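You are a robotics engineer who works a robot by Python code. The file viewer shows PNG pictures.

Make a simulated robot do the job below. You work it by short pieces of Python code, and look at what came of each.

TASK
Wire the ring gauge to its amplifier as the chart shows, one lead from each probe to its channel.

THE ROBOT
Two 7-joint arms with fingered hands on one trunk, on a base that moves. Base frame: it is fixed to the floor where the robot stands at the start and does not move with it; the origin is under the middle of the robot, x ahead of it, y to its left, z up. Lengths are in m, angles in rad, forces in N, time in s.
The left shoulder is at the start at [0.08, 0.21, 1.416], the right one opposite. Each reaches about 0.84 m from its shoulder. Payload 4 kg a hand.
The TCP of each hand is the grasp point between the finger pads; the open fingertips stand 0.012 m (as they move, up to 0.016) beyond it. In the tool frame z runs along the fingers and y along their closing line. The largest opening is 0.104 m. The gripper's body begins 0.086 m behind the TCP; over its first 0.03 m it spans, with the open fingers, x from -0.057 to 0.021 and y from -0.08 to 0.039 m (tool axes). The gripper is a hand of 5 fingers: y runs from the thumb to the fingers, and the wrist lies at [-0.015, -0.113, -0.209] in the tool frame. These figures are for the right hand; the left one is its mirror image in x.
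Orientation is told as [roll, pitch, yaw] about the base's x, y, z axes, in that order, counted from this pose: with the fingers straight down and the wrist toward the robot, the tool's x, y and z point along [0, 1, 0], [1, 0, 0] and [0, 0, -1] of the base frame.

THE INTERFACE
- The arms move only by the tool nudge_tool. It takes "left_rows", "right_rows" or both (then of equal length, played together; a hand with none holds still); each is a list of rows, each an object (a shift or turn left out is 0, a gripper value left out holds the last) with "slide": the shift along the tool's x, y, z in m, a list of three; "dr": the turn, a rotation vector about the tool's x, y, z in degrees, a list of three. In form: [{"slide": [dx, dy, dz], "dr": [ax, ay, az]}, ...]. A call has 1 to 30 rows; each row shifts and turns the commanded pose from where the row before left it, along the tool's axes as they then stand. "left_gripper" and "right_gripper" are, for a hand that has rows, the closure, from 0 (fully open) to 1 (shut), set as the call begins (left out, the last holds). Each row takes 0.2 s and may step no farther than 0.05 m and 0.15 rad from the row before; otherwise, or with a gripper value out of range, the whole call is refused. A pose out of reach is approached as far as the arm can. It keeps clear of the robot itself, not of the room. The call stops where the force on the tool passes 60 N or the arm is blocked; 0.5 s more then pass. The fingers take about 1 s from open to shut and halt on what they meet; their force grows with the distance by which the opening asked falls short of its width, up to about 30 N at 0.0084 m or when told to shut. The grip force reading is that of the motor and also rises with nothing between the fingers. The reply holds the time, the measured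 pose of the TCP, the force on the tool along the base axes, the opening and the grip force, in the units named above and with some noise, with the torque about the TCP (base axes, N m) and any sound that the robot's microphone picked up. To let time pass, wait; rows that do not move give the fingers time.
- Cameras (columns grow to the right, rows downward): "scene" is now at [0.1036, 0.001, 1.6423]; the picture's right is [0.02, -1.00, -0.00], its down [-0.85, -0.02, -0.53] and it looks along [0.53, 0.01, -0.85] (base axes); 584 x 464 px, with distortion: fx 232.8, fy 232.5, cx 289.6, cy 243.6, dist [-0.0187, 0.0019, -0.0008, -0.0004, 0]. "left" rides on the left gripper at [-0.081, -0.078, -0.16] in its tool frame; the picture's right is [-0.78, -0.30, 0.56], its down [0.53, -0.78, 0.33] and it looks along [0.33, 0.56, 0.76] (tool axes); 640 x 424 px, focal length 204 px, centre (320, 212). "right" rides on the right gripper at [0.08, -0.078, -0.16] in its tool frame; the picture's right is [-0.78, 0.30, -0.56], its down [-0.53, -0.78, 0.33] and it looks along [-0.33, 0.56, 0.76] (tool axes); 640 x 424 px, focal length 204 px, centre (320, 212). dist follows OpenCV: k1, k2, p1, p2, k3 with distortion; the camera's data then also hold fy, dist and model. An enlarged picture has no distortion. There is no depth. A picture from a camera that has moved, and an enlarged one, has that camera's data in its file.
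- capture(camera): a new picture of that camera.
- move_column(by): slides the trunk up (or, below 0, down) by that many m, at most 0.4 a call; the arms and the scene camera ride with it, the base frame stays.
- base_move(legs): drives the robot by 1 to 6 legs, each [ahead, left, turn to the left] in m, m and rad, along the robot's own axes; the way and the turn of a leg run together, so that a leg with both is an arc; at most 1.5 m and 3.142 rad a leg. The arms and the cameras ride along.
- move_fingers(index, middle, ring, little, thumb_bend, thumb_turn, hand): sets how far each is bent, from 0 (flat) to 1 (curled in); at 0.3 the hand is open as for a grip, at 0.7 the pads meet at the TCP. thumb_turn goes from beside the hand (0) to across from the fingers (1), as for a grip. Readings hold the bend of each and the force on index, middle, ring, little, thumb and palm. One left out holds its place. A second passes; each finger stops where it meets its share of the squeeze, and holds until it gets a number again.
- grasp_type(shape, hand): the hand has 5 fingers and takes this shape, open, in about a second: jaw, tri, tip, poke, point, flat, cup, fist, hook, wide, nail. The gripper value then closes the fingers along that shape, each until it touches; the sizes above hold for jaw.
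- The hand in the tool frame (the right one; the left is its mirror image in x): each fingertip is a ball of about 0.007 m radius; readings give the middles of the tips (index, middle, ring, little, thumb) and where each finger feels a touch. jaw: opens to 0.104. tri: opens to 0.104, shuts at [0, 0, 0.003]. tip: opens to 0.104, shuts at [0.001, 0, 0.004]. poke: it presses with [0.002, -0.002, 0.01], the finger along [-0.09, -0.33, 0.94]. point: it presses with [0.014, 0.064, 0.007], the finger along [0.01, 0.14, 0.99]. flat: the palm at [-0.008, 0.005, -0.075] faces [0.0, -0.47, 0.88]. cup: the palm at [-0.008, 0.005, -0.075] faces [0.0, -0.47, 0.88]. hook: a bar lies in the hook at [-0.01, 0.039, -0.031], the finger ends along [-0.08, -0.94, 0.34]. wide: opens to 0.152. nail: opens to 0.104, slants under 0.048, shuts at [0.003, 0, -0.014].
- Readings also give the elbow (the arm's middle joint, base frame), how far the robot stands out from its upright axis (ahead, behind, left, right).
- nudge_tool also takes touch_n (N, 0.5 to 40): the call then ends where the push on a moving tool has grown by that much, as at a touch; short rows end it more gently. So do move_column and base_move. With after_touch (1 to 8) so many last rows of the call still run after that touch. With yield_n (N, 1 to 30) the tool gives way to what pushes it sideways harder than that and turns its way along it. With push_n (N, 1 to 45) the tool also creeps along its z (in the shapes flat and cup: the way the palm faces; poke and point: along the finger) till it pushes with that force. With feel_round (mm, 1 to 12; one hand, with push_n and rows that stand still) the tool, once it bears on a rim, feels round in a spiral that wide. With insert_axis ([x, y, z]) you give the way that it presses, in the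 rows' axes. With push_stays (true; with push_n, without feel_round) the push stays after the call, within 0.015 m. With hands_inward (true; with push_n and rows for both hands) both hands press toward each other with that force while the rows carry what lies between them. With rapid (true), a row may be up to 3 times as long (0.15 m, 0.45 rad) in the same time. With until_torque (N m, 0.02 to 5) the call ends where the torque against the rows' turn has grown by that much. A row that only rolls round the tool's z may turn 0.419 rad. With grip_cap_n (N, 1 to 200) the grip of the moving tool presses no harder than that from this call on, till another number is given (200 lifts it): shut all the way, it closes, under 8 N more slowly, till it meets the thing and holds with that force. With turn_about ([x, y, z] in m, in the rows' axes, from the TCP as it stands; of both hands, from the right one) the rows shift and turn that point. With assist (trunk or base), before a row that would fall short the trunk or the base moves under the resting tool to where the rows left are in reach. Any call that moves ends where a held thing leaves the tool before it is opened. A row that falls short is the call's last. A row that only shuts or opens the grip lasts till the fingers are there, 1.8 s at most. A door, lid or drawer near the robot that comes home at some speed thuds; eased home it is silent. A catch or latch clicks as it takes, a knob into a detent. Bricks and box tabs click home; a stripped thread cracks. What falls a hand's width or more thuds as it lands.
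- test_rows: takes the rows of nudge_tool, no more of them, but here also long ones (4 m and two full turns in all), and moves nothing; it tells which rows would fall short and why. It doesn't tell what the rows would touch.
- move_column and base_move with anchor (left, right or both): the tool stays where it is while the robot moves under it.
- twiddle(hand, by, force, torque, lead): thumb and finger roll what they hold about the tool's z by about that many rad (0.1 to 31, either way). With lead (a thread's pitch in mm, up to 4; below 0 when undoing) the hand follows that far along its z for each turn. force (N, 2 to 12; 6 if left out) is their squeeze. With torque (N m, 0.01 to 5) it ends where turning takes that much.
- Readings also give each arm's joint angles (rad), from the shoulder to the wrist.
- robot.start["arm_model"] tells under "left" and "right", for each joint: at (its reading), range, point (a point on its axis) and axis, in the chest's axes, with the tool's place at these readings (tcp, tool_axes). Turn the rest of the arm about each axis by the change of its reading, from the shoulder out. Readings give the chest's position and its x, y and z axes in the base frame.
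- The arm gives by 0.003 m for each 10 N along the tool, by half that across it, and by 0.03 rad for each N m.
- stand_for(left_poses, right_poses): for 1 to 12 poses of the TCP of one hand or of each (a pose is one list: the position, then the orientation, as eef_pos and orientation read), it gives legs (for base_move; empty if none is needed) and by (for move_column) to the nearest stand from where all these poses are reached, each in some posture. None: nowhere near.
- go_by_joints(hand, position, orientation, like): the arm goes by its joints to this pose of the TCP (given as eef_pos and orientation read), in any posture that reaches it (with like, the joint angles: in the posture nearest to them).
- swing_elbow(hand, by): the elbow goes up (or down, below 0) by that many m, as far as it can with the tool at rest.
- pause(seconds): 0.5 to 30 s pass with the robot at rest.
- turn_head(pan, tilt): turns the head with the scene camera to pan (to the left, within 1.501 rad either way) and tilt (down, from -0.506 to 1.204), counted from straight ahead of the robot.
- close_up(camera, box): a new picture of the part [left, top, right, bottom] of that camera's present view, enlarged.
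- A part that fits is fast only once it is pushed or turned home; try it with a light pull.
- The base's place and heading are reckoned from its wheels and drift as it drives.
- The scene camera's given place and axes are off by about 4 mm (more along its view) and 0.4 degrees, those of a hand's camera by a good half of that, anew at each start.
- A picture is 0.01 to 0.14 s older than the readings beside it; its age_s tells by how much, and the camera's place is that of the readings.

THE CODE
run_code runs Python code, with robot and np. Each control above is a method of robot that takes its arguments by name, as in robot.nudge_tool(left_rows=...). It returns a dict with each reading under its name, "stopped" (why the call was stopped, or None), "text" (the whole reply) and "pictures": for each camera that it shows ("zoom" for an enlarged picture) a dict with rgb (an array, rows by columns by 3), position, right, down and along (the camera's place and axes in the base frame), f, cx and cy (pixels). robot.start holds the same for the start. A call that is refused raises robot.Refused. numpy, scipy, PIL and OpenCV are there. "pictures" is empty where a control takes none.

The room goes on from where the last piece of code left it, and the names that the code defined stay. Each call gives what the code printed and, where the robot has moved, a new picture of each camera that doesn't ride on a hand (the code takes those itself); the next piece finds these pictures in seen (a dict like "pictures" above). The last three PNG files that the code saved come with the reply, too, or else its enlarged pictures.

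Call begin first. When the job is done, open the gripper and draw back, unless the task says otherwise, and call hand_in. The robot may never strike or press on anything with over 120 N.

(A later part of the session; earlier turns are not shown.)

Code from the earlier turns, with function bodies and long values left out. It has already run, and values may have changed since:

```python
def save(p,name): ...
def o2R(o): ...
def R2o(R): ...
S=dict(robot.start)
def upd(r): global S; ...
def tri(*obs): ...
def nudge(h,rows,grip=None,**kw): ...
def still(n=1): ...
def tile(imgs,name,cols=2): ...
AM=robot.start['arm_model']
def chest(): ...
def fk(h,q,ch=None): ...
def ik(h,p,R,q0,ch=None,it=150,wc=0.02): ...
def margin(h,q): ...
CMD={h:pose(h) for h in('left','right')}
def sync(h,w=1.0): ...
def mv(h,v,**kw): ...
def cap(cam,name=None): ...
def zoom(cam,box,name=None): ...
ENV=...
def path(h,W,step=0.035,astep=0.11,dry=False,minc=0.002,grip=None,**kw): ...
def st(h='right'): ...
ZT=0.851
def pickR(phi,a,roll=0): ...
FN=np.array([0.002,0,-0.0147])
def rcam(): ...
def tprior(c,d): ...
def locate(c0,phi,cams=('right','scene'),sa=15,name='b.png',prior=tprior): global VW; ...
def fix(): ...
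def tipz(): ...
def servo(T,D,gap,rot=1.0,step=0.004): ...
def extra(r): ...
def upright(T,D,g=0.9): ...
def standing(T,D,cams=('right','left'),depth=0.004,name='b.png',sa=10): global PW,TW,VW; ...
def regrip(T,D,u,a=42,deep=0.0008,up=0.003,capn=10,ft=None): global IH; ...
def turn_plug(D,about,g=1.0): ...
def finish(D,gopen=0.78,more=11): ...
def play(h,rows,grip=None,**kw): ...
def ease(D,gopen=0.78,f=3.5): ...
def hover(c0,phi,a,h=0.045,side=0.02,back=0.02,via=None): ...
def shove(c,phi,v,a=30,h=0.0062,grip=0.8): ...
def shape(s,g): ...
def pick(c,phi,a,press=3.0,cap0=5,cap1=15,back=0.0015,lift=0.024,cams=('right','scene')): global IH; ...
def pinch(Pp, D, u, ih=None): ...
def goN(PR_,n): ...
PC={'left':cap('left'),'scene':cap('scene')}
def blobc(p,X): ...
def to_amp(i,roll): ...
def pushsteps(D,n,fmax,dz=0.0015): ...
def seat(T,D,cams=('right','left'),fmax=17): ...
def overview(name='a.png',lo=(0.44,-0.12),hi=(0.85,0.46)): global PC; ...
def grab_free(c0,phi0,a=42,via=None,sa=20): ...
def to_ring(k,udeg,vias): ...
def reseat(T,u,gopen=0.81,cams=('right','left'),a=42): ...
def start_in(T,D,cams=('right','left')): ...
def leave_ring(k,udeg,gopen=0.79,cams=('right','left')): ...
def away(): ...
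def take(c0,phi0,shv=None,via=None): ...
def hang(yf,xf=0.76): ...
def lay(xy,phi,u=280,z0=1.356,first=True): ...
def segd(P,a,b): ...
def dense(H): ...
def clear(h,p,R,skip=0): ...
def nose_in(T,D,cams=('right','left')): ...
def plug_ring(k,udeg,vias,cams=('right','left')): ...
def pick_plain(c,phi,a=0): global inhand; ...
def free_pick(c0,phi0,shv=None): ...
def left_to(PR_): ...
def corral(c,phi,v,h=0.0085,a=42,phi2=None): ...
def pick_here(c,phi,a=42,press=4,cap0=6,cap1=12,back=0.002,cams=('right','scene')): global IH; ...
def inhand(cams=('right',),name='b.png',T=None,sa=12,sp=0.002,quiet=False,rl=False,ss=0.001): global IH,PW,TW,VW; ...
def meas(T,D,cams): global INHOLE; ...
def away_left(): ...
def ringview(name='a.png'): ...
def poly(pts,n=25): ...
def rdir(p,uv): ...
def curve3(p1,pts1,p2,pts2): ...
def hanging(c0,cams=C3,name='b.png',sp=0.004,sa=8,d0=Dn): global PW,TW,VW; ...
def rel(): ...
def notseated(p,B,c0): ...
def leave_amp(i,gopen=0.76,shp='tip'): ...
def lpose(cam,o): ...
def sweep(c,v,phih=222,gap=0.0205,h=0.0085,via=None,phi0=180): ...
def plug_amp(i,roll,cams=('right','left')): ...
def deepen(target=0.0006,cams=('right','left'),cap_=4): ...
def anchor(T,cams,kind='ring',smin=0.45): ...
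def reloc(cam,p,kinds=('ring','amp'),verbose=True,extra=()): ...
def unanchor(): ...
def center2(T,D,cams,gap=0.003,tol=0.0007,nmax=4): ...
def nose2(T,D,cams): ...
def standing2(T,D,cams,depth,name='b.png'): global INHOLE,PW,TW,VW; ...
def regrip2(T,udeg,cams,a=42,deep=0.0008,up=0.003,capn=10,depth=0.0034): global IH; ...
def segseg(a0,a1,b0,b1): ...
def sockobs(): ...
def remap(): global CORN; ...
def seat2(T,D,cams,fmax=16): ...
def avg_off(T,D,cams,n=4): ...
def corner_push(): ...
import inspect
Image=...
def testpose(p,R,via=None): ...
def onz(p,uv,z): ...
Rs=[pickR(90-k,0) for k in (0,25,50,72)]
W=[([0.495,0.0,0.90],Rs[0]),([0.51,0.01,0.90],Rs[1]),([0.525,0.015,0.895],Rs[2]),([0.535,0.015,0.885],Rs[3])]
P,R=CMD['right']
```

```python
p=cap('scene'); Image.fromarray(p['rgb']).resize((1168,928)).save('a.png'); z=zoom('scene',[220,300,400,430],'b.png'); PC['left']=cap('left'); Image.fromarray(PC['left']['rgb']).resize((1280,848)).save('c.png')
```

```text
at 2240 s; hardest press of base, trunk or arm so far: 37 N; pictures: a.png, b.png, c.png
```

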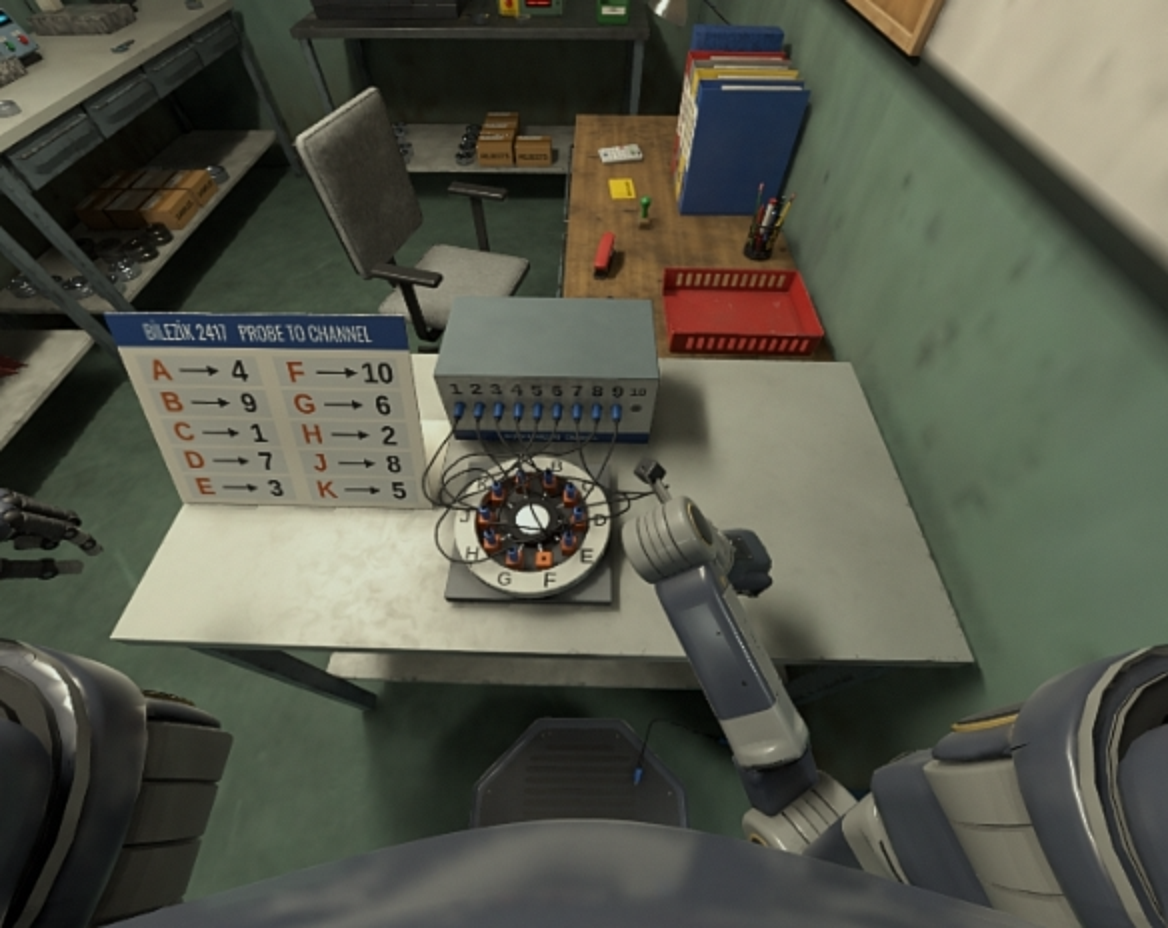

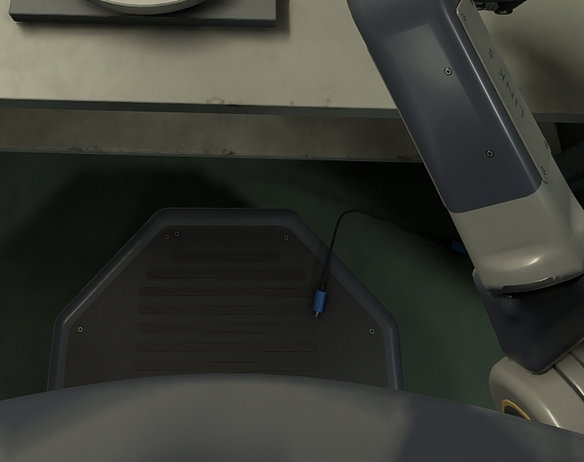

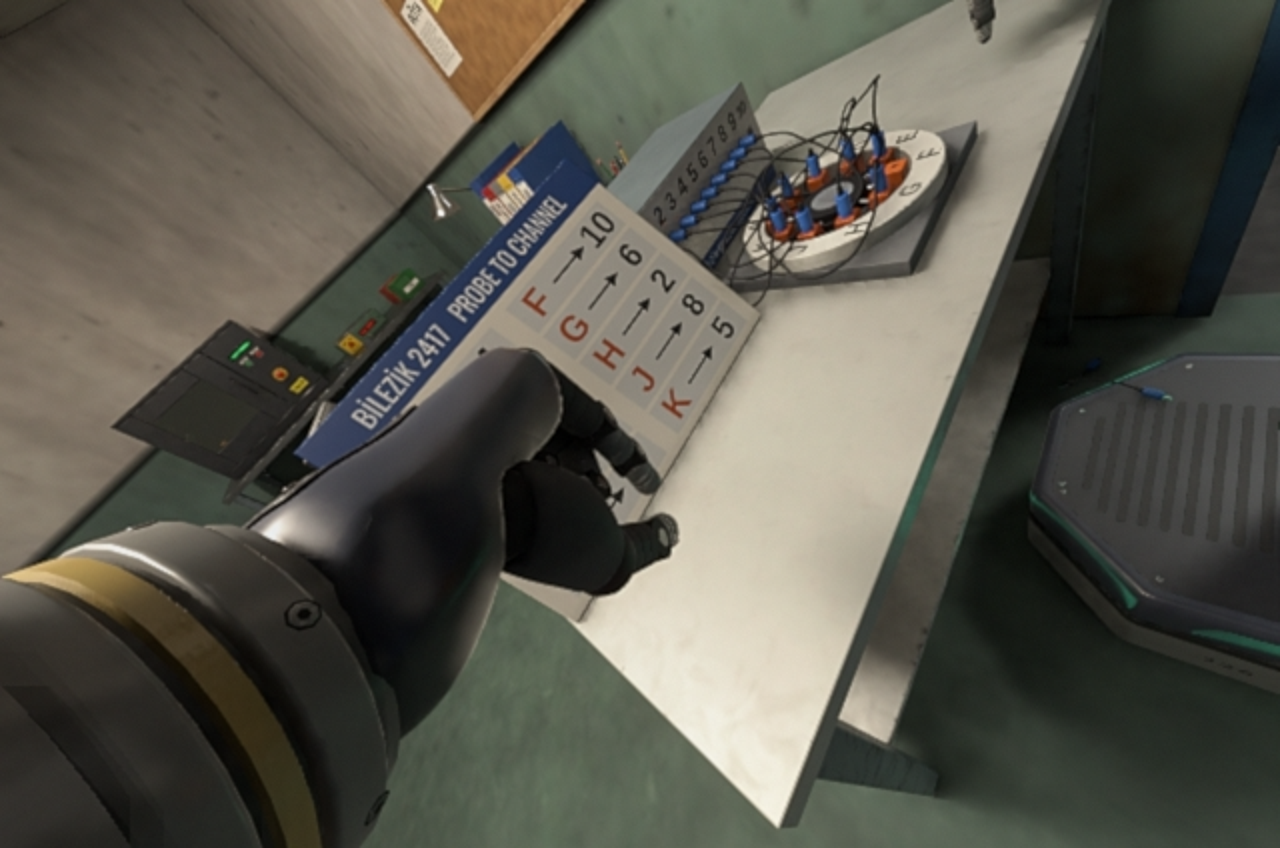

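```python
PC['scene']=cap('scene')
zs=zoom('scene',[290,350,380,421]); zl=zoom('left',[525,165,615,225])
def en(im,g=2.2): return np.clip((im/255.)**(1/1.6)*255*1.2,0,255).astype(np.uint8)
tile([en(zs['rgb']),en(zl['rgb'])],'a.png')
print(robot.start['text'][:3000])
```

```text
clock: 0.0
left_eef_pos: [0.5194, 0.1651, 1.1686]
left_orientation: [0.001, 0.003, -0.001]
left_contact_force: [-1.3, -0.2, -0.7]
left_moment: [-0.01, 0.0, -0.02]
left_finger_gap: 0.104
left_gripper_force: 0.1
left_shape: jaw
left_bend: [0.3, 0.3, 0.3, 0.3, 0.3, 0.97]
left_finger forces: [0.0, 0.1, 0.0, 0.0, 0.0, 0.0]
left_fingertips: [[-0.0055, 0.0578, 0.0025], [0.0118, 0.0586, 0.0042], [0.0279, 0.0602, 0.0001], [0.0425, 0.0567, -0.019], [-0.0004, -0.0589, 0.0019]]
left_joint angles: [-0.054, 0.522, -0.044, 1.862, -0.038, -1.74, 0.08]
left_elbow: [0.2129, 0.2029, 1.1458]
right_eef_pos: [0.4408, -0.2179, 1.1811]
right_orientation: [0.002, 0.002, 0.0]
right_contact_force: [-0.3, -0.1, 0.2]
right_moment: [0.01, 0.0, -0.02]
right_finger_gap: 0.1034
right_gripper_force: 0.0
right_shape: jaw
right_bend: [0.3, 0.3, 0.3, 0.3, 0.3, 0.97]
right_finger forces: [0.0, 0.1, 0.0, 0.0, 0.1, 0.0]
right_fingertips: [[0.0059, 0.0578, 0.0035], [-0.0107, 0.0592, 0.0037], [-0.0276, 0.0585, -0.0003], [-0.0427, 0.057, -0.0196], [-0.0004, -0.0592, 0.0019]]
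right_joint angles: [0.962, 0.654, -1.04, 2.166, 0.459, -1.78, 0.44]
right_elbow: [0.1689, -0.3631, 1.1737]
trunk travel left (down, up): [-0.791, 0.049]
robot x, y, heading: [0.0006, -0.0023, -0.001]
stands out: [0.595, 0.27, 0.277, 0.434]
chest position: [0.0032, -0.0006, 1.4166]
chest axes: [[1.0, 0.0, -0.0023], [0.0, 1.0, 0.0004], [0.0023, -0.0004, 1.0]]
head pan, tilt: [0.024, 1.007]
at 2240 s; hardest press of base, trunk or arm so far: 37 N; pictures: a.png
```

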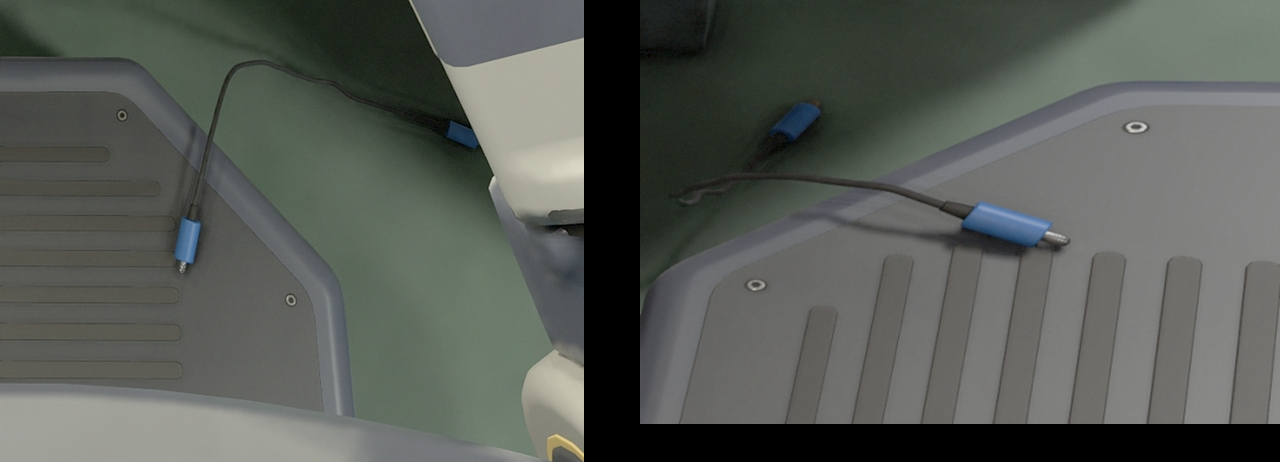

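```python
print('deck plug',tri((zs,(188,241)),(zl,(1006-640,224))))
print('deck pin',tri((zs,(183,273)),(zl,(1070-640,241))))
print('deck rear',tri((zs,(194,205)),(zl,(940-640,206))))
print('floor plug',tri((zs,(462,134)),(zl,(797-640,122))),onz(zs,(462,134),0.007),onz(zl,(797-640,122),0.007))
print('screw1',tri((zs,(122,115)),(zl,(756-640,285))),'screw2',tri((zs,(291,300)),(zl,(1136-640,127))))
print({k:S[k] for k in S if not k.startswith(('left','right'))})
am=robot.start['arm_model']['right']; print(am)
```

```text
232.8, 'cx': 289.6, 'cy': 243.6, 'fy': 232.5, 'dist': array([-0.0187,  0.0019, -0.0008, -0.0004,  0.    ]), 'model': 'radial', 'age_s': 0.031, 'rgb': array([[[68, 79, 63],
        [66, 76, 61],
        [65, 76, 61],
        ...,
        [49, 49, 45],
        [49, 49, 45],
        [49, 48, 44]],

       [[68, 79, 63],
        [66, 77, 61],
        [65, 76, 60],
        ...,
        [50, 50, 45],
        [49, 49, 44],
        [48, 48, 44]],

       [[67, 78, 62],
        [66, 78, 61],
        [66, 77, 62],
        ...,
        [49, 50, 43],
        [49, 50, 44],
        [49, 49, 43]],

       ...,

       [[23, 25, 25],
        [22, 24, 25],
        [23, 25, 26],
        ...,
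        [33, 35, 34],
        [56, 57, 54],
        [81, 81, 75]],

       [[26, 29, 30],
        [26, 27, 29],
        [26, 28, 30],
        ...,
        [32, 35, 36],
        [40, 42, 41],
        [71, 72, 68]],

       [[30, 32, 34],
        [29, 30, 33],
        [28, 31, 32],
        ...,
        [31, 34, 36],
        [31, 34, 35],
        [41, 42, 42]]], shape=(464, 584, 3), dtype=uint8)}, 'right': {'position': array([ 0.3614, -0.1369,  1.3401]), 'right': array([ 0.2964, -0.776 ,  0.5568]), 'down': array([-0.7771, -0.5348, -0.3317]), 'along': array([ 0.5552, -0.3344, -0.7615]), 'f': 203.9, 'cx': 320.0, 'cy': 212.0, 'age_s': 0.034, 'rgb': array([[[234, 226, 201],
        [236, 227, 202],
        [236, 227, 202],
        ...,
        [120, 114, 104],
        [119, 114, 103],
        [118, 114, 104]],

       [[253, 242, 220],
        [231, 220, 197],
        [229, 218, 195],
        ...,
        [118, 112, 102],
        [119, 113, 103],
        [119, 113, 103]],

       [[144, 130, 113],
        [147, 134, 115],
        [150, 136, 117],
        ...,
        [118, 113, 102],
        [120, 114, 104],
        [119, 113, 103]],

       ...,

       [[ 50,  50,  49],
        [ 50,  50,  49],
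        [ 49,  49,  48],
        ...,
        [118, 111,  96],
        [120, 112,  97],
        [121, 114,  98]],

       [[ 47,  48,  47],
        [ 48,  49,  47],
        [ 47,  48,  47],
        ...,
        [119, 112,  98],
        [120, 112,  98],
        [119, 112,  96]],

       [[ 48,  50,  50],
        [ 49,  51,  50],
        [ 48,  49,  48],
        ...,
        [118, 111,  98],
        [119, 112,  98],
        [120, 112,  97]]], shape=(424, 640, 3), dtype=uint8)}, 'left': {'position': array([0.4395, 0.0853, 1.3282]), 'right': array([-0.2964, -0.7761, -0.5566]), 'down': array([-0.7763,  0.5353, -0.333 ]), 'along': array([ 0.5564,  0.3333, -0.7612]), 'f': 203.9, 'cx': 320.0, 'cy': 212.0, 'age_s': 0.021, 'rgb': array([[[119, 108,  96],
        [121, 109,  96],
        [123, 111,  99],
        ...,
        [108, 119, 101],
        [108, 119, 101],
        [108, 119, 101]],

       [[119, 108,  95],
        [120, 108,  96],
        [119, 108,  96],
        ...,
        [109, 120, 102],
        [108, 119, 101],
        [107, 119, 101]],

       [[123, 111,  98],
        [121, 109,  96],
        [119, 107,  94],
        ...,
        [108, 119, 101],
        [108, 119, 101],
        [108, 120, 102]],

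       ...,

       [[ 69,  65,  57],
        [ 70,  66,  58],
        [ 69,  65,  58],
        ...,
        [ 72,  70,  71],
        [ 73,  72,  71],
        [ 75,  74,  73]],

       [[ 69,  65,  56],
        [ 70,  65,  57],
        [ 69,  65,  57],
        ...,
        [ 65,  65,  63],
        [ 67,  66,  64],
        [ 71,  71,  68]],

       [[ 70,  67,  57],
        [ 70,  67,  57],
        [ 71,  66,  57],
        ...,
        [ 73,  72,  68],
        [ 72,  71,  67],
        [ 72,  72,  68]]], shape=(424, 640, 3), dtype=uint8)}}, 'arm_model': {'left': {'at': [-0.05498, 0.52203, -0.04381, 1.86296, -0.0391, -1.74027, 0.08081], 'range': [[-1.8675, 1.8675], [-1.15192, 2.16421], [-2.56563, 2.56563], [0.03491, 2.56563], [-2.86234, 2.86234], [-2.00713, 2.00713], [-3.00197, 3.00197]], 'point': [[0.0766, 0.2107, 0.0702], [0.0767, 0.2106, 0.0002], [0.1217, 0.2081, -0.0777], [0.2095, 0.2041, -0.2695], [0.2603, 0.1976, -0.1859], [0.3991, 0.1814, -0.0373], [0.4415, 0.1814, -0.093]], 'axis': [[-0.0023, 0.0004, 1.0], [-0.0549, -0.9985, 0.0003], [-0.5, 0.0277, 0.8656], [-0.0927, -0.9955, -0.0216], [-0.6805, 0.0792, -0.7284], [-0.0642, -0.9968, -0.0483], [-0.6047, 0.0004, 0.7965]], 'slides': [False, False, False, False, False, False, False], 'tcp': [0.5133, 0.1663, -0.2461], 'tool_axes': [[0.0, 1.0, -0.0005], [1.0, 0.0, 0.0036], [0.0036, -0.0005, -1.0]]}, 'right': {'at': [0.96185, 0.65485, -1.04109, 2.1656, 0.45902, -1.78058, 0.44], 'range': [[-1.8675, 1.8675], [-1.15192, 2.16421], [-2.56563, 2.56563], [0.03491, 2.56563], [-2.86234, 2.86234], [-2.00713, 2.00713], [-3.00197, 3.00197]], 'point': [[0.0766, -0.2093, 0.0704], [0.0767, -0.2094, 0.0004], [0.1083, -0.2544, -0.0709], [0.1631, -0.3627, -0.2435], [0.2024, -0.3162, -0.1666], [0.3206, -0.2312, -0.0237], [0.3629, -0.2312, -0.0794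]], 'axis': [[0.0023, -0.0004, -1.0], [-0.8203, -0.5719, -0.0016], [0.3502, -0.4999, -0.7921], [-0.0243, -0.8502, 0.5259], [0.5794, 0.4167, 0.7005], [0.3392, -0.9047, 0.2576], [0.6042, -0.0004, -0.7968]], 'slides': [False, False, False, False, False, False, False], 'tcp': [0.4347, -0.2163, -0.2326], 'tool_axes': [[0.0002, 1.0, -0.0003], [1.0, -0.0002, 0.003], [0.003, -0.0003, -1.0]]}}, 'the right forearm leant on something, up to 55 N': '', 'hardest press of base, trunk or arm so far': '37 N', 'stops so far': 1, 'stopped in row 3 (right hand)': 'the held thing left the tool; the commanded pose is now the measured one', 'stopped in row 7 (right hand)': "the force on the tool changed by as much as was asked; the commanded pose now lies on the row's line, as far along as the tool got", 'stopped in row 4 (right hand)': "the force on the tool changed by as much as was asked; the commanded pose now lies on the row's line, as far along as the tool got", 'stopped in row 9 (right hand)': "the force on the tool changed by as much as was asked; the commanded pose now lies on the row's line, as far along as the tool got", 'stopped in row 12 (right hand)': "the force on the tool changed by as much as was asked; the commanded pose now lies on the row's line, as far along as the tool got", 'heard': 'thud, thud', 'stopped in row 6 (right hand)': "the force on the tool changed by as much as was asked; the commanded pose now lies on the row's line, as far along as the tool got", 'stopped in row 10 (right hand)': "the force on the tool changed by as much as was asked; the commanded pose now lies on the row's line, as far along as the tool got", 'stopped in row 8 (right hand)': "the force on the tool changed by as much as was asked; the commanded pose now lies on the row's line, as far along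 as the tool got", 'stopped in row 11 (right hand)': "the force on the tool changed by as much as was asked; the commanded pose now lies on the row's line, as far along as the tool got", 'stopped in row 2 (right hand)': 'the held thing left the tool; the commanded pose is now the measured one', 'stopped in row 5 (right hand)': "the force on the tool changed by as much as was asked; the commanded pose now lies on the row's line, as far along as the tool got"}
{'at': [0.96185, 0.65485, -1.04109, 2.1656, 0.45902, -1.78058, 0.44], 'range': [[-1.8675, 1.8675], [-1.15192, 2.16421], [-2.56563, 2.56563], [0.03491, 2.56563], [-2.86234, 2.86234], [-2.00713, 2.00713], [-3.00197, 3.00197]], 'point': [[0.0766, -0.2093, 0.0704], [0.0767, -0.2094, 0.0004], [0.1083, -0.2544, -0.0709], [0.1631, -0.3627, -0.2435], [0.2024, -0.3162, -0.1666], [0.3206, -0.2312, -0.0237], [0.3629, -0.2312, -0.0794]], 'axis': [[0.0023, -0.0004, -1.0], [-0.8203, -0.5719, -0.0016], [0.3502, -0.4999, -0.7921], [-0.0243, -0.8502, 0.5259], [0.5794, 0.4167, 0.7005], [0.3392, -0.9047, 0.2576], [0.6042, -0.0004, -0.7968]], 'slides': [False, False, False, False, False, False, False], 'tcp': [0.4347, -0.2163, -0.2326], 'tool_axes': [[0.0002, 1.0, -0.0003], [1.0, -0.0002, 0.003], [0.003, -0.0003, -1.0]]}
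at 2240 s; hardest press of base, trunk or arm so far: 37 N; pictures: none, as the robot has not moved
```

```python
print('deck plug',tri((zs,(188,241)),(zl,(1006-640,224))))
print('deck pin',tri((zs,(183,273)),(zl,(1070-640,241))))
print('deck rear',tri((zs,(194,205)),(zl,(940-640,206))))
print('floor plug',tri((zs,(462,134)),(zl,(797-640,122))),onz(zs,(462,134),0.007),onz(zl,(797-640,122),0.007))
print('screw1',tri((zs,(122,115)),(zl,(756-640,285))),'screw2',tri((zs,(291,300)),(zl,(1136-640,127))))
for k in ['trunk travel left (down, up)','robot x, y, heading','stands out','chest position','head pan, tilt','left_joint angles','right_joint angles','left_elbow','right_elbow']: print(k,S[k])
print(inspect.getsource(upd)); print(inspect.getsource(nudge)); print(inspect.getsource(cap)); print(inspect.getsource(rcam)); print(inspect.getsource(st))
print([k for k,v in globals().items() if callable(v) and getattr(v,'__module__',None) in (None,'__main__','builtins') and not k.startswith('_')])
```

```text
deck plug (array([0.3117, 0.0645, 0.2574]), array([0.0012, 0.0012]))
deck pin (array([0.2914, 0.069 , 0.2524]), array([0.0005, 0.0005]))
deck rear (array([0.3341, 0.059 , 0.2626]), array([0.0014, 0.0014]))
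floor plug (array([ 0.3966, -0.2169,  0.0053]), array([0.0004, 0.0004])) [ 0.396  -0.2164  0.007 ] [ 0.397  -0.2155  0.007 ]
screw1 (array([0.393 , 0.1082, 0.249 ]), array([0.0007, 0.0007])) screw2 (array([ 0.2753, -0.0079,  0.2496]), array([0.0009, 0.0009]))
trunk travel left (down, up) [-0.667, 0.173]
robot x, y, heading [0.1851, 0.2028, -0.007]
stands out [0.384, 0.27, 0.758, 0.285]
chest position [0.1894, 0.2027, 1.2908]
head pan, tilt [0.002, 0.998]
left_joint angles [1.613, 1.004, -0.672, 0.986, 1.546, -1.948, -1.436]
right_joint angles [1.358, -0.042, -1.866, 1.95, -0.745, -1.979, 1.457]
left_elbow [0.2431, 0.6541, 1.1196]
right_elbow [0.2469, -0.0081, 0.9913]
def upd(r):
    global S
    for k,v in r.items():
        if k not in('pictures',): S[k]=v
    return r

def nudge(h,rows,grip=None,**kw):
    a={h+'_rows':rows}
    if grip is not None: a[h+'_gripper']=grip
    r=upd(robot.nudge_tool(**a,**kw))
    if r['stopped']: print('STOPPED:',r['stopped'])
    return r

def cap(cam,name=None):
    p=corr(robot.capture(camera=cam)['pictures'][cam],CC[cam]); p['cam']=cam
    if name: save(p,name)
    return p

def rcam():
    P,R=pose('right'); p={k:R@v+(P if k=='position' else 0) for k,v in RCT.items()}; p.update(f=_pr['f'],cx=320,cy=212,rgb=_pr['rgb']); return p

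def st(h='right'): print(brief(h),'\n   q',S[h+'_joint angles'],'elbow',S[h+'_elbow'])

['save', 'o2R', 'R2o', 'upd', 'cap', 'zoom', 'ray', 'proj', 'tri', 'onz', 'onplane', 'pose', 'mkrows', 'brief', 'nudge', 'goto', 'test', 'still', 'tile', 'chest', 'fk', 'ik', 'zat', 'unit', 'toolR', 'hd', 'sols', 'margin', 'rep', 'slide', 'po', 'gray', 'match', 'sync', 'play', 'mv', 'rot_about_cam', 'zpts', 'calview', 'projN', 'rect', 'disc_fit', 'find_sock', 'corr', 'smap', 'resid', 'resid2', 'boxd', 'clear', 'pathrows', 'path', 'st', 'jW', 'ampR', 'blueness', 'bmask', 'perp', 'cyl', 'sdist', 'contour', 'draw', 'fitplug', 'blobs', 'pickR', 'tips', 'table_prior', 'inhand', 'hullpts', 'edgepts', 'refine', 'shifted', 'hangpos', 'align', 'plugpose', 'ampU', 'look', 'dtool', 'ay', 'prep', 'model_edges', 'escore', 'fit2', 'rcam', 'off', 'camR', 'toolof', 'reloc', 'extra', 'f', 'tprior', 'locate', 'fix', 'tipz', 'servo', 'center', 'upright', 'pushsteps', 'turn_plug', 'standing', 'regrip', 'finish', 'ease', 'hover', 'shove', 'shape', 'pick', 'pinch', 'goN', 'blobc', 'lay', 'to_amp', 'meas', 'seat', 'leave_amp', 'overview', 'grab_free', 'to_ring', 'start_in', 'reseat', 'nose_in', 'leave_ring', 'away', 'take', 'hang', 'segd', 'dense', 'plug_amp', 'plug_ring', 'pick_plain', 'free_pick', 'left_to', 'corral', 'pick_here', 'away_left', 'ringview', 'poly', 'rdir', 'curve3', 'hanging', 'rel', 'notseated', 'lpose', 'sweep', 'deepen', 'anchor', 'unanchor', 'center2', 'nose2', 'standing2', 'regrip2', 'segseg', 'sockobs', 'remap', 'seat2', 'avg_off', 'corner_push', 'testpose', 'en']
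at 2240 s; hardest press of base, trunk or arm so far: 37 N; pictures: none, as the robot has not moved
```

```python
rng=np.random.default_rng(0)
def scan(h,p,R,chz=None,n=40,show=8):
    cp,cR=chest(); cp=cp.copy()
    if chz: cp[2]=chz
    rg=np.array(AM[h]['range']); out=[]
    for i in range(n):
        q,err,pts=ik(h,np.array(p,float),R,rng.uniform(rg[:,0]*0.8,rg[:,1]*0.8),(cp,cR),it=60,wc=0.0)
        if err<0.002: out.append((q,pts))
    out.sort(key=lambda t:t[1][3][0])
    for q,pts in out[::max(1,len(out)//show)]: print('  q',q.round(2),'elbow',pts[3].round(2),'wrist',pts[5].round(2),'m %.2f'%margin(h,q))
    return out
cD=np.array([0.3117,0.0645,0.257])
for nm,p,R,z in [('deck26',cD-pickR(167,26)@FN,pickR(167,26),0.93),('deck0',cD-pickR(167,0)@FN,pickR(167,0),0.93),('side',[0.30,-0.10,0.60],pickR(150,10),None),('side0',[0.33,-0.10,0.60],pickR(90,0),None),('mid',[0.38,-0.10,0.88],pickR(90,0),None)]:
    print(nm); scan('right',p,R,z)
```

```text
deck26
  q [-0.38 -0.23  0.46  0.89 -2.27  1.22  1.32] elbow [ 0.18 -0.03  0.64] wrist [ 0.38 -0.07  0.42] m 0.59
  q [-0.75 -0.29  0.58  0.89 -2.07  1.13  1.39] elbow [ 0.18 -0.07  0.65] wrist [ 0.38 -0.07  0.42] m 0.80
  q [-0.12 -0.21  0.33  0.9   0.76 -1.27 -1.87] elbow [ 0.18 -0.01  0.64] wrist [ 0.38 -0.07  0.42] m 0.74
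  q [-0.88 -0.32  0.61  0.9   1.17 -1.09 -1.73] elbow [ 0.19 -0.08  0.65] wrist [ 0.38 -0.07  0.42] m 0.84
  q [ 0.15 -0.2   0.18  0.89 -2.49  1.3   1.23] elbow [0.19 0.01 0.64] wrist [ 0.38 -0.07  0.42] m 0.37
  q [ 0.22 -0.19  0.14  0.89 -2.52  1.31  1.22] elbow [0.19 0.01 0.64] wrist [ 0.38 -0.07  0.42] m 0.35
  q [ 0.41 -0.19  0.03  0.9   0.56 -1.33 -1.95] elbow [0.2  0.02 0.64] wrist [ 0.38 -0.07  0.42] m 0.67
  q [ 1.85  0.42 -2.52  0.89 -1.62  0.91  1.46] elbow [ 0.22 -0.14  0.66] wrist [ 0.38 -0.07  0.42] m 0.02
  q [ 1.7  -0.29 -0.59  0.9  -0.02 -1.41 -2.25] elbow [0.27 0.1  0.65] wrist [ 0.38 -0.07  0.42] m 0.17
  q [-1.66 -0.53  0.52  0.9   1.97 -0.72 -1.73] elbow [ 0.27 -0.18  0.68] wrist [ 0.38 -0.07  0.42] m 0.20
  q [ 1.8  -0.31 -0.61  0.9  -0.09 -1.41 -2.29] elbow [0.28 0.1  0.65] wrist [ 0.38 -0.07  0.42] m 0.07
  q [-1.85 -0.58  0.45  0.89 -0.86  0.62  1.32] elbow [ 0.3  -0.18  0.69] wrist [ 0.38 -0.07  0.42] m 0.02
  q [-1.85 -0.58  0.45  0.89 -0.86  0.62  1.32] elbow [ 0.3  -0.18  0.69] wrist [ 0.38 -0.07  0.42] m 0.02
  q [-1.85 -0.58  0.45  0.9   2.28 -0.62 -1.82] elbow [ 0.3  -0.18  0.69] wrist [ 0.38 -0.07  0.42] m 0.02
  q [-1.85 -0.58  0.45  0.89 -0.86  0.62  1.32] elbow [ 0.3  -0.18  0.69] wrist [ 0.38 -0.07  0.42] m 0.02
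deck0
  q [-0.32 -0.52  0.2   1.15  1.17 -0.77 -2.13] elbow [ 0.11 -0.05  0.68] wrist [ 0.3  -0.05  0.45] m 0.64
  q [-0.43 -0.53  0.21  1.15  1.24 -0.71 -2.1 ] elbow [ 0.11 -0.07  0.68] wrist [ 0.3  -0.05  0.45] m 0.62
  q [ 0.37 -0.47  0.1   1.15  0.8  -1.04 -2.36] elbow [0.12 0.05 0.67] wrist [ 0.3  -0.05  0.45] m 0.64
  q [ 0.56 -0.46  0.06  1.15  0.71 -1.1  -2.43] elbow [0.14 0.08 0.67] wrist [ 0.3  -0.05  0.45] m 0.57
  q [-1.14 -0.61  0.2   1.15  1.83 -0.32 -2.08] elbow [ 0.18 -0.18  0.7 ] wrist [ 0.3  -0.05  0.45] m 0.54
  q [ 1.11 -0.46 -0.06  1.15 -2.72  1.22  0.49] elbow [0.2  0.13 0.67] wrist [ 0.3  -0.05  0.45] m 0.14
  q [ 1.33 -0.47 -0.1   1.15 -2.84  1.26  0.39] elbow [0.23 0.14 0.67] wrist [ 0.3  -0.05  0.45] m 0.02
  q [ 1.33 -0.47 -0.1   1.15 -2.84  1.26  0.39] elbow [0.23 0.14 0.67] wrist [ 0.3  -0.05  0.45] m 0.02
  q [-1.43 -0.64  0.17  1.15 -0.69  0.18  0.7 ] elbow [ 0.23 -0.2   0.7 ] wrist [ 0.3  -0.05  0.45] m 0.44
  q [-1.67 -0.66  0.13  1.15  0.44  0.16 -0.21] elbow [ 0.28 -0.21  0.71] wrist [ 0.3  -0.05  0.45] m 0.19
  q [-1.71 -0.67  0.12  1.15  0.62  0.17 -0.35] elbow [ 0.29 -0.21  0.71] wrist [ 0.3  -0.05  0.45] m 0.15
side
  q [-0.82 -0.55  0.88  0.82  1.52 -1.03 -2.2 ] elbow [ 0.14 -0.12  1.04] wrist [ 0.29 -0.22  0.8 ] m 0.60
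  q [-0.77 -0.52  0.94  0.82 -1.72  1.08  0.94] elbow [ 0.14 -0.11  1.04] wrist [ 0.29 -0.22  0.8 ] m 0.63
  q [-0.7  -0.47  1.01  0.82  1.3  -1.13 -2.22] elbow [ 0.14 -0.09  1.03] wrist [ 0.29 -0.22  0.8 ] m 0.68
  q [-0.62 -0.41  1.09  0.82  1.16 -1.19 -2.24] elbow [ 0.15 -0.07  1.02] wrist [ 0.29 -0.22  0.8 ] m 0.74
  q [-1.41 -0.8   0.28  0.82 -0.32  0.67  0.61] elbow [ 0.22 -0.23  1.1 ] wrist [ 0.29 -0.22  0.8 ] m 0.35
  q [-1.1  -0.01  2.55  0.82  0.25 -1.46 -2.56] elbow [0.26 0.01 0.99] wrist [ 0.29 -0.22  0.8 ] m 0.02
  q [ 1.04  0.01  0.43  0.82  0.24 -1.46 -2.57] elbow [0.26 0.01 0.99] wrist [ 0.29 -0.22  0.8 ] m 0.44
  q [-1.84 -0.82 -0.17  0.82  0.79  0.74  0.14] elbow [ 0.33 -0.23  1.1 ] wrist [ 0.29 -0.22  0.8 ] m 0.02
side0
  q [-0.19 -0.64  0.39  1.07 -0.93  0.33  0.94] elbow [ 0.07 -0.04  1.06] wrist [ 0.22 -0.12  0.81] m 0.51
  q [-0.44 -0.69  0.31  1.07 -0.2   0.24  0.46] elbow [ 0.07 -0.09  1.07] wrist [ 0.22 -0.11  0.81] m 0.46
  q [-0.58 -0.72  0.25  1.07  0.37  0.25  0.05] elbow [ 0.08 -0.12  1.08] wrist [ 0.22 -0.11  0.81] m 0.43
  q [-0.59 -0.72  0.25  1.07  0.4   0.25  0.03] elbow [ 0.08 -0.12  1.08] wrist [ 0.22 -0.11  0.81] m 0.43
  q [ 0.08 -0.57  0.46  1.07 -1.39  0.49  1.12] elbow [0.09 0.02 1.05] wrist [ 0.22 -0.12  0.81] m 0.58
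  q [-0.86 -0.76  0.13  1.07  1.12  0.38 -0.4 ] elbow [ 0.12 -0.17  1.09] wrist [ 0.22 -0.11  0.81] m 0.39
  q [-1.02 -0.77  0.06  1.07 -1.76 -0.49  2.66] elbow [ 0.15 -0.2   1.09] wrist [ 0.22 -0.11  0.81] m 0.34
  q [ 1.05 -0.36  0.39  1.07  1.04 -0.94 -2.15] elbow [0.21 0.1  1.02] wrist [ 0.22 -0.11  0.81] m 0.79
  q [ 1.4  -0.32  0.26  1.07  0.88 -1.04 -2.23] elbow [0.25 0.1  1.01] wrist [ 0.22 -0.11  0.81] m 0.47
  q [-1.57 -0.74 -0.19  1.07 -1.15 -0.86  2.73] elbow [ 0.27 -0.23  1.08] wrist [ 0.22 -0.11  0.81] m 0.27
mid
  q [-0.18 -1.13  0.54  2.23  0.82 -0.6  -0.48] elbow [-0.01 -0.04  1.18] wrist [ 0.27 -0.11  1.09] m 0.02
  q [-0.13 -1.1   0.55  2.23 -2.29  0.64  2.61] elbow [-0.01 -0.03  1.17] wrist [ 0.27 -0.11  1.09] m 0.05
  q [ 0.75 -0.73  0.38  2.23  0.84 -1.25 -1.17] elbow [0.12 0.14 1.08] wrist [ 0.27 -0.11  1.09] m 0.34
  q [ 0.99 -0.67  0.28  2.23  0.79 -1.36 -1.28] elbow [0.16 0.17 1.07] wrist [ 0.27 -0.11  1.09] m 0.34
at 2240 s; hardest press of base, trunk or arm so far: 37 N; pictures: none, as the robot has not moved
```

```python
ENV['under']=([0.45,-0.39,0.0],[1.04,0.9,0.82])
sync('left'); sync('right')
WL=[([0.40,0.78,1.04],[0,0,-0.9]),([0.33,0.70,0.95],[0,0,-1.1]),([0.34,0.60,0.80],[0,0,-1.2]),([0.35,0.57,0.76],[0,0,-1.2])]
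print(path('left',WL,dry=True))
WR=[([0.52,-0.02,0.96],[0,0,-0.7]),([0.45,-0.10,0.95],[0,0,0.0]),([0.35,-0.13,0.93],[0,0,0.4]),([0.33,-0.12,0.80],[0,0,0.7]),([0.32,-0.08,0.66],[0,0,1.1])]
print(path('right',WR,dry=True))
```

```text
left hand would fall short: row 4, 5, 6, 7, 8 (row 4: joint 1, 6 at its end (1 is at the shoulder); short by 0.013 m and 0.035 rad; another posture of the arm reaches the last pose; with assist the robot looks for a place from which the rows are in reach) {'table': 0.034, 'chart': 0.171, 'wall': 0.912, 'ring': 0.206, 'cab': 0.979, 'chart2': 0.177, 'chart3': 0.201, 'under': 0.042, 'amp': 0.424}
False
every row is in reach {'table': 0.054, 'chart': 0.331, 'wall': 0.131, 'ring': 0.101, 'cab': 0.235, 'chart2': 0.321, 'chart3': 0.33, 'under': 0.066, 'amp': 0.208, 'plugs': 0.143}
True
at 2240 s; hardest press of base, trunk or arm so far: 37 N; pictures: scene
```

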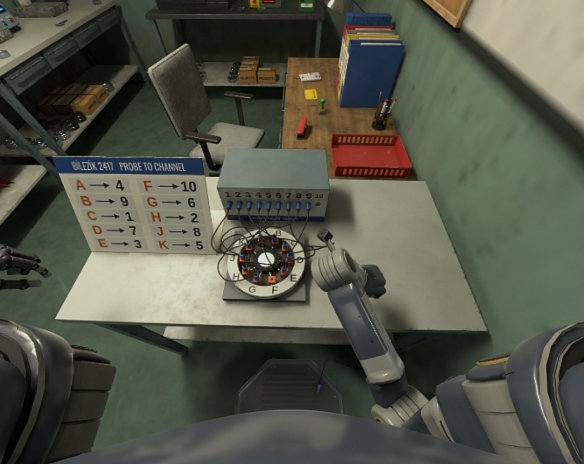

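```python
print(CMD['left'][0],R2o(CMD['left'][1]))
cands={
'a':[([0.42,0.82,1.0],[0,-0.3,-0.5]),([0.34,0.80,0.90],[0,-0.3,-0.5]),([0.32,0.72,0.78],[0,-0.2,-0.7]),([0.34,0.60,0.74],[0,0,-1.1])],
'b':[([0.42,0.80,1.0],[0,-0.3,0.0]),([0.34,0.74,0.92],[0,-0.3,0.0]),([0.33,0.66,0.78],[0,-0.2,-0.3]),([0.34,0.58,0.74],[0,0,-1.0])],
'c':[([0.42,0.85,0.98],[0.3,-0.3,-0.5]),([0.33,0.85,0.88],[0.3,-0.3,-0.6]),([0.32,0.75,0.76],[0.2,-0.2,-0.8]),([0.34,0.60,0.72],[0,0,-1.1])],
'd':[([0.45,0.70,0.98],[0,-0.4,0.0]),([0.36,0.62,0.93],[0,-0.4,0.0]),([0.34,0.60,0.80],[0,-0.3,-0.3]),([0.34,0.58,0.72],[0,-0.1,-0.9])],
}
for k,w in cands.items(): print(k,path('left',w,dry=True))
```

```text
[0.5058 0.7626 1.0419] [-0.077 -0.28  -0.737]
every row is in reach {'table': 0.044, 'chart': 0.171, 'wall': 0.943, 'ring': 0.237, 'cab': 1.006, 'chart2': 0.177, 'chart3': 0.201, 'under': 0.049, 'amp': 0.424}
a True
every row is in reach {'table': 0.045, 'chart': 0.171, 'wall': 0.924, 'ring': 0.222, 'cab': 0.964, 'chart2': 0.177, 'chart3': 0.201, 'under': 0.05, 'amp': 0.424}
b True
every row is in reach {'table': 0.044, 'chart': 0.171, 'wall': 0.943, 'ring': 0.243, 'cab': 1.016, 'chart2': 0.177, 'chart3': 0.201, 'under': 0.049, 'amp': 0.424}
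c True
every row is in reach {'table': 0.051, 'chart': 0.171, 'wall': 0.902, 'ring': 0.23, 'cab': 0.855, 'chart2': 0.177, 'chart3': 0.201, 'under': 0.056, 'amp': 0.422}
d True
at 2240 s; hardest press of base, trunk or arm so far: 37 N; pictures: scene
```

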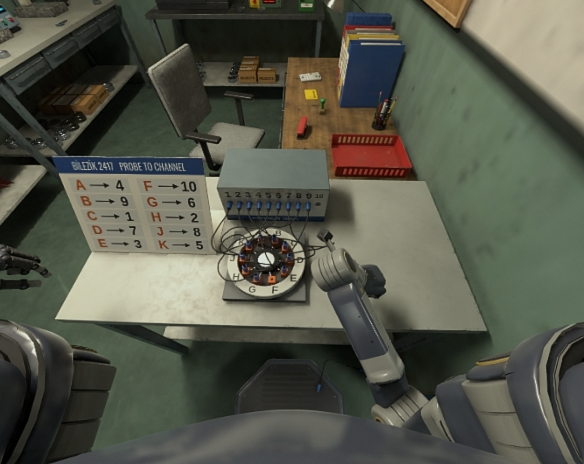

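```python
for w in cands['b']:
    path('left',[w],step=0.02,astep=0.08); print(S['left_elbow'],S['left_contact_force'])
st('left')
for w in WR[:3]:
    path('right',[w],step=0.02,astep=0.08); print(S['right_elbow'],S['right_joint angles'],S['right_contact_force'])
PC['left']=cap('left'); save(PC['left'],'a.png')
```

```text
[0.2421, 0.55, 1.0269] [0.4, 0.5, 1.1]
[0.2658, 0.4833, 1.0034] [0.3, -0.3, 0.4]
[0.2748, 0.4318, 0.9923] [-0.7, 0.2, 0.0]
[0.2665, 0.3833, 0.9895] [1.0, -0.1, -0.3]
left p=[0.3388 0.5804 0.7393] o=[ 0.003 -0.003 -1.   ] F=[1.0, -0.1, -0.3] M=[0.01, 0.03, 0.01] gap=0.0111 gf=0.0 ff=[0.0, 0.1, 0.0, 0.0, 0.1, 0.0] t=2250.6 
   q [1.433, -0.01, 0.072, 1.368, 0.393, -1.878, -2.482] elbow [0.2665, 0.3833, 0.9895]
[0.2503, -0.1643, 1.0325] [1.569, 0.503, -2.168, 2.309, -0.236, -1.869, 1.299] [0.2, -0.5, -0.2]
[0.1825, -0.2957, 1.3419] [1.82, 1.679, -2.569, 2.388, -0.127, -0.581, 1.522] [-0.7, 0.0, 0.4]
right hand would fall short: row 1, 2, 3, 4, 5, 6 (row 1: joint 1, 3 at its end (1 is at the shoulder); short by 0.011 m and 0.035 rad; another posture of the arm reaches the last pose; with assist the robot looks for a place from which the rows are in reach) {'table': 0.083, 'chart': 0.543, 'wall': 0.147, 'ring': 0.257, 'cab': 0.235, 'chart2': 0.546, 'chart3': 0.562, 'under': 0.113, 'amp': 0.359, 'plugs': 0.318}
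Traceback (most recent call last):
  File "code299", line 5, in <module>
    path('right',[w],step=0.02,astep=0.08); print(S['right_elbow'],S['right_joint angles'],S['right_contact_force'])
    ~~~~^^^^^^^^^^^^^^^^^^^^^^^^^^^^^^^^^^
  File "code25", line 46, in path
    raise RuntimeError('path not safe')
RuntimeError: path not safe
at 2255 s; hardest press of base, trunk or arm so far: 37 N; pictures: scene
```

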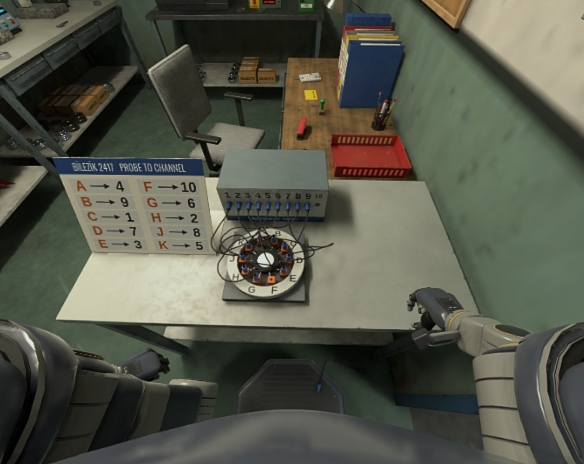

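```python
sync('right')
path('right',[([0.49,-0.10,0.95],[0,-0.55,-0.1])],step=0.015,astep=0.07); st()
r=upd(robot.swing_elbow(hand='right',by=-0.25)); sync('right'); st()
cands={
'a':[([0.38,-0.18,0.93],[0,-0.5,0.0]),([0.34,-0.19,0.86],[0,-0.4,0.1]),([0.33,-0.17,0.76],[0,-0.2,0.5]),([0.32,-0.09,0.66],[0,0,1.1])],
'b':[([0.38,-0.12,0.92],[0,-0.5,0.0]),([0.35,-0.12,0.84],[0,-0.4,0.1]),([0.33,-0.12,0.74],[0,-0.2,0.5]),([0.32,-0.09,0.66],[0,0,1.1])]}
for k,w in cands.items(): print(k,path('right',w,dry=True,step=0.02,astep=0.08))
```

```text
right hand would fall short: row 2, 3, 4, 5, 6, 7, 8 (row 2: joint 1, 3 at its end (1 is at the shoulder); short by 0.004 m and 0.07 rad; another posture of the arm reaches the last pose; with assist the robot looks for a place from which the rows are in reach) {'table': 0.08, 'chart': 0.53, 'wall': 0.221, 'ring': 0.254, 'cab': 0.245, 'chart2': 0.543, 'chart3': 0.562, 'under': 0.11, 'amp': 0.341, 'plugs': 0.313}
Traceback (most recent call last):
  File "code300", line 2, in <module>
    path('right',[([0.49,-0.10,0.95],[0,-0.55,-0.1])],step=0.015,astep=0.07); st()
    ~~~~^^^^^^^^^^^^^^^^^^^^^^^^^^^^^^^^^^^^^^^^^^^^^^^^^^^^^^^^^^^^^^^^^^^^
  File "code25", line 46, in path
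    raise RuntimeError('path not safe')
RuntimeError: path not safe
at 2255 s; hardest press of base, trunk or arm so far: 37 N; pictures: scene
```

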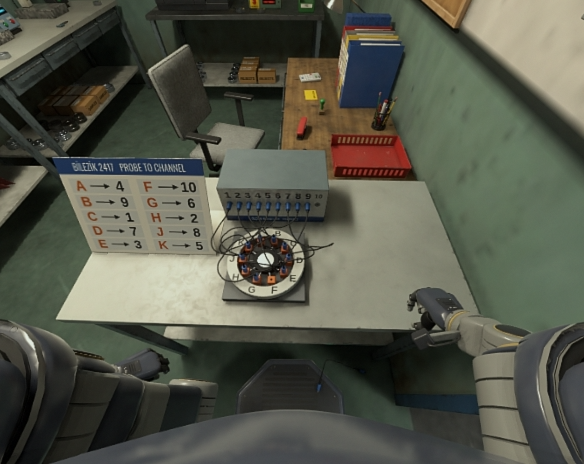

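```python
path('right',[([0.56,-0.07,0.96],[0,0,-0.1])],step=0.015,astep=0.07); st()
r=upd(robot.swing_elbow(hand='right',by=-0.25)); sync('right'); st()
path('right',[([0.56,-0.09,0.96],[0,-0.6,0.0])],step=0.015,astep=0.07); st()
r=upd(robot.swing_elbow(hand='right',by=-0.15)); sync('right'); st()
cands={
'a':[([0.46,-0.15,0.94],[0,-0.55,0.0]),([0.38,-0.18,0.92],[0,-0.5,0.0]),([0.34,-0.19,0.86],[0,-0.4,0.1]),([0.33,-0.17,0.76],[0,-0.2,0.5]),([0.32,-0.09,0.66],[0,0,1.1])],
'b':[([0.46,-0.10,0.94],[0,-0.55,0.0]),([0.38,-0.12,0.92],[0,-0.5,0.0]),([0.35,-0.12,0.84],[0,-0.4,0.1]),([0.33,-0.12,0.74],[0,-0.2,0.5]),([0.32,-0.09,0.66],[0,0,1.1])]}
for k,w in cands.items(): print(k,path('right',w,dry=True,step=0.025,astep=0.1))
```

```text
right p=[ 0.5608 -0.0698  0.9585] o=[-0.001  0.004 -0.098] F=[0.0, 0.0, 0.6] M=[0.01, 0.05, 0.02] gap=0.0201 gf=0.1 ff=[0.0, 0.1, 0.0, 0.0, 0.0, 0.1] t=2258.0 
   q [1.293, 1.663, -2.257, 2.248, 0.375, -0.862, 1.63] elbow [0.3302, -0.2998, 1.3306]
right p=[ 0.5604 -0.0698  0.9582] o=[-0.001  0.003 -0.098] F=[-0.4, -0.3, 0.2] M=[-0.01, 0.01, 0.02] gap=0.0201 gf=0.1 ff=[0.0, 0.0, 0.0, 0.0, 0.0, 0.0] t=2260.0 
   q [1.815, 0.761, -1.923, 2.246, 0.4, -1.29, 0.555] elbow [0.1943, -0.2089, 1.0717]
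right hand would fall short: row 9 (row 9: joint 1, 3 at its end (1 is at the shoulder); short by 0.002 m and 0.07 rad; another posture of the arm reaches the last pose; with assist the robot looks for a place from which the rows are in reach) {'table': 0.088, 'chart': 0.461, 'wall': 0.23, 'ring': 0.224, 'cab': 0.259, 'chart2': 0.453, 'chart3': 0.462, 'under': 0.118, 'amp': 0.25, 'plugs': 0.26}
Traceback (most recent call last):
  File "code301", line 3, in <module>
    path('right',[([0.56,-0.09,0.96],[0,-0.6,0.0])],step=0.015,astep=0.07); st()
    ~~~~^^^^^^^^^^^^^^^^^^^^^^^^^^^^^^^^^^^^^^^^^^^^^^^^^^^^^^^^^^^^^^^^^^
  File "code25", line 46, in path
    raise RuntimeError('path not safe')
RuntimeError: path not safe
at 2260 s; hardest press of base, trunk or arm so far: 37 N; pictures: scene
```

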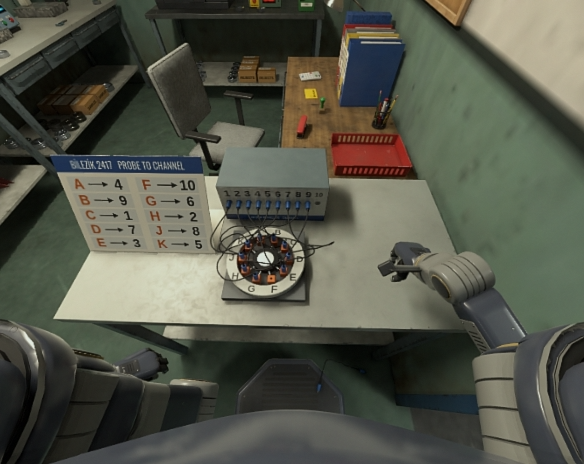

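```python
q0=np.array(S['right_joint angles'])
def jpath(h,q0,q1,n=10):
    for t in np.linspace(0,1,n+1):
        P,R,pts,_=fk(h,q0+(q1-q0)*t); cl=clear(h,P,R); k=min(cl,key=cl.get)
        print(round(t,1),P.round(2),'elbow',pts[3].round(2),'wrist',pts[5].round(2),k,round(cl[k],3))
pT=np.array([0.60,-0.10,1.0]); RT=o2R([0,-0.6,0])
o=scan('right',pT,RT,show=12)
q1,err,pts=ik('right',pT,RT,[0.5,0.0,-0.4,2.0,0.3,-1.3,0.3]); print(q1.round(2),err); jpath('right',q0,q1)
```

```text
q [-0.73 -0.77  0.85  2.18 -2.74  0.37 -2.98] elbow [ 0.09 -0.14  1.08] wrist [ 0.39 -0.11  1.11] m 0.02
  q [-0.6  -0.68  0.82  2.18  0.6  -0.43 -0.13] elbow [ 0.09 -0.11  1.06] wrist [ 0.39 -0.11  1.11] m 0.38
  q [-0.37 -0.55  0.73  2.18  0.77 -0.54 -0.43] elbow [ 0.1  -0.06  1.04] wrist [ 0.39 -0.11  1.11] m 0.38
  q [-0.24 -0.49  0.65  2.18 -2.32  0.6   2.6 ] elbow [ 0.11 -0.03  1.03] wrist [ 0.39 -0.11  1.11] m 0.38
  q [-0.   -0.43  0.51  2.18  0.87 -0.7  -0.68] elbow [0.12 0.   1.02] wrist [ 0.39 -0.11  1.11] m 0.38
  q [-1.12 -1.13  0.83  2.18 -0.6  -0.43  1.49] elbow [ 0.13 -0.25  1.17] wrist [ 0.39 -0.12  1.11] m 0.02
  q [ 0.1  -0.4   0.44  2.18 -2.27  0.73  2.42] elbow [0.13 0.01 1.02] wrist [ 0.39 -0.11  1.11] m 0.38
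  q [ 0.32 -0.37  0.28  2.18 -2.25  0.8   2.34] elbow [0.15 0.04 1.01] wrist [ 0.39 -0.11  1.11] m 0.38
  q [ 1.2  -0.39 -0.37  2.18  0.87 -1.05 -1.06] elbow [0.21 0.11 1.02] wrist [ 0.39 -0.11  1.11] m 0.38
  q [ 1.52 -0.46 -0.59  2.18 -2.3   1.16  1.97] elbow [0.25 0.14 1.03] wrist [ 0.39 -0.12  1.11] m 0.34
  q [ 1.52  1.56 -2.55  2.18  2.25  0.89 -0.88] elbow [ 0.26 -0.31  1.3 ] wrist [ 0.39 -0.11  1.11] m 0.02
  q [ 1.85 -0.59 -0.77  2.18 -2.36  1.31  1.82] elbow [0.3  0.17 1.05] wrist [ 0.39 -0.12  1.11] m 0.02
  q [-1.21  0.64  2.34  2.18  0.76 -1.36 -1.37] elbow [0.32 0.17 1.06] wrist [ 0.39 -0.11  1.11] m 0.22
  q [-0.72  1.05  2.3   2.18 -2.65  1.69  1.33] elbow [0.46 0.18 1.15] wrist [ 0.39 -0.12  1.11] m 0.21
[ 0.54 -0.36  0.11  2.18  0.89 -0.86 -0.88] 7.408795723116187e-08
0.0 [ 0.56 -0.07  0.96] elbow [ 0.19 -0.21  1.07] wrist [ 0.44 -0.07  1.17] table 0.099
0.1 [ 0.6  -0.04  1.  ] elbow [ 0.22 -0.19  1.05] wrist [ 0.46 -0.07  1.19] table 0.14
0.2 [ 0.64 -0.02  1.05] elbow [ 0.24 -0.16  1.03] wrist [ 0.47 -0.07  1.21] amp 0.179
0.3 [ 0.66 -0.01  1.08] elbow [ 0.26 -0.13  1.01] wrist [ 0.47 -0.07  1.22] amp 0.174
0.4 [ 0.67 -0.01  1.11] elbow [ 0.27 -0.1   1.  ] wrist [ 0.47 -0.08  1.22] amp 0.176
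0.5 [ 0.68 -0.01  1.12] elbow [ 0.27 -0.06  0.99] wrist [ 0.47 -0.08  1.21] amp 0.182
0.6 [ 0.68 -0.02  1.12] elbow [ 0.26 -0.03  0.99] wrist [ 0.46 -0.09  1.2 ] amp 0.187
0.7 [ 0.67 -0.04  1.1 ] elbow [0.24 0.   0.99] wrist [ 0.45 -0.1   1.18] amp 0.191
0.8 [ 0.66 -0.05  1.07] elbow [0.22 0.03 0.99] wrist [ 0.44 -0.1   1.15] table 0.198
0.9 [ 0.63 -0.07  1.04] elbow [0.19 0.05 1.  ] wrist [ 0.42 -0.11  1.13] table 0.164
1.0 [ 0.6 -0.1  1. ] elbow [0.16 0.06 1.01] wrist [ 0.39 -0.11  1.11] table 0.128
at 2260 s; hardest press of base, trunk or arm so far: 37 N; pictures: none, as the robot has not moved
```

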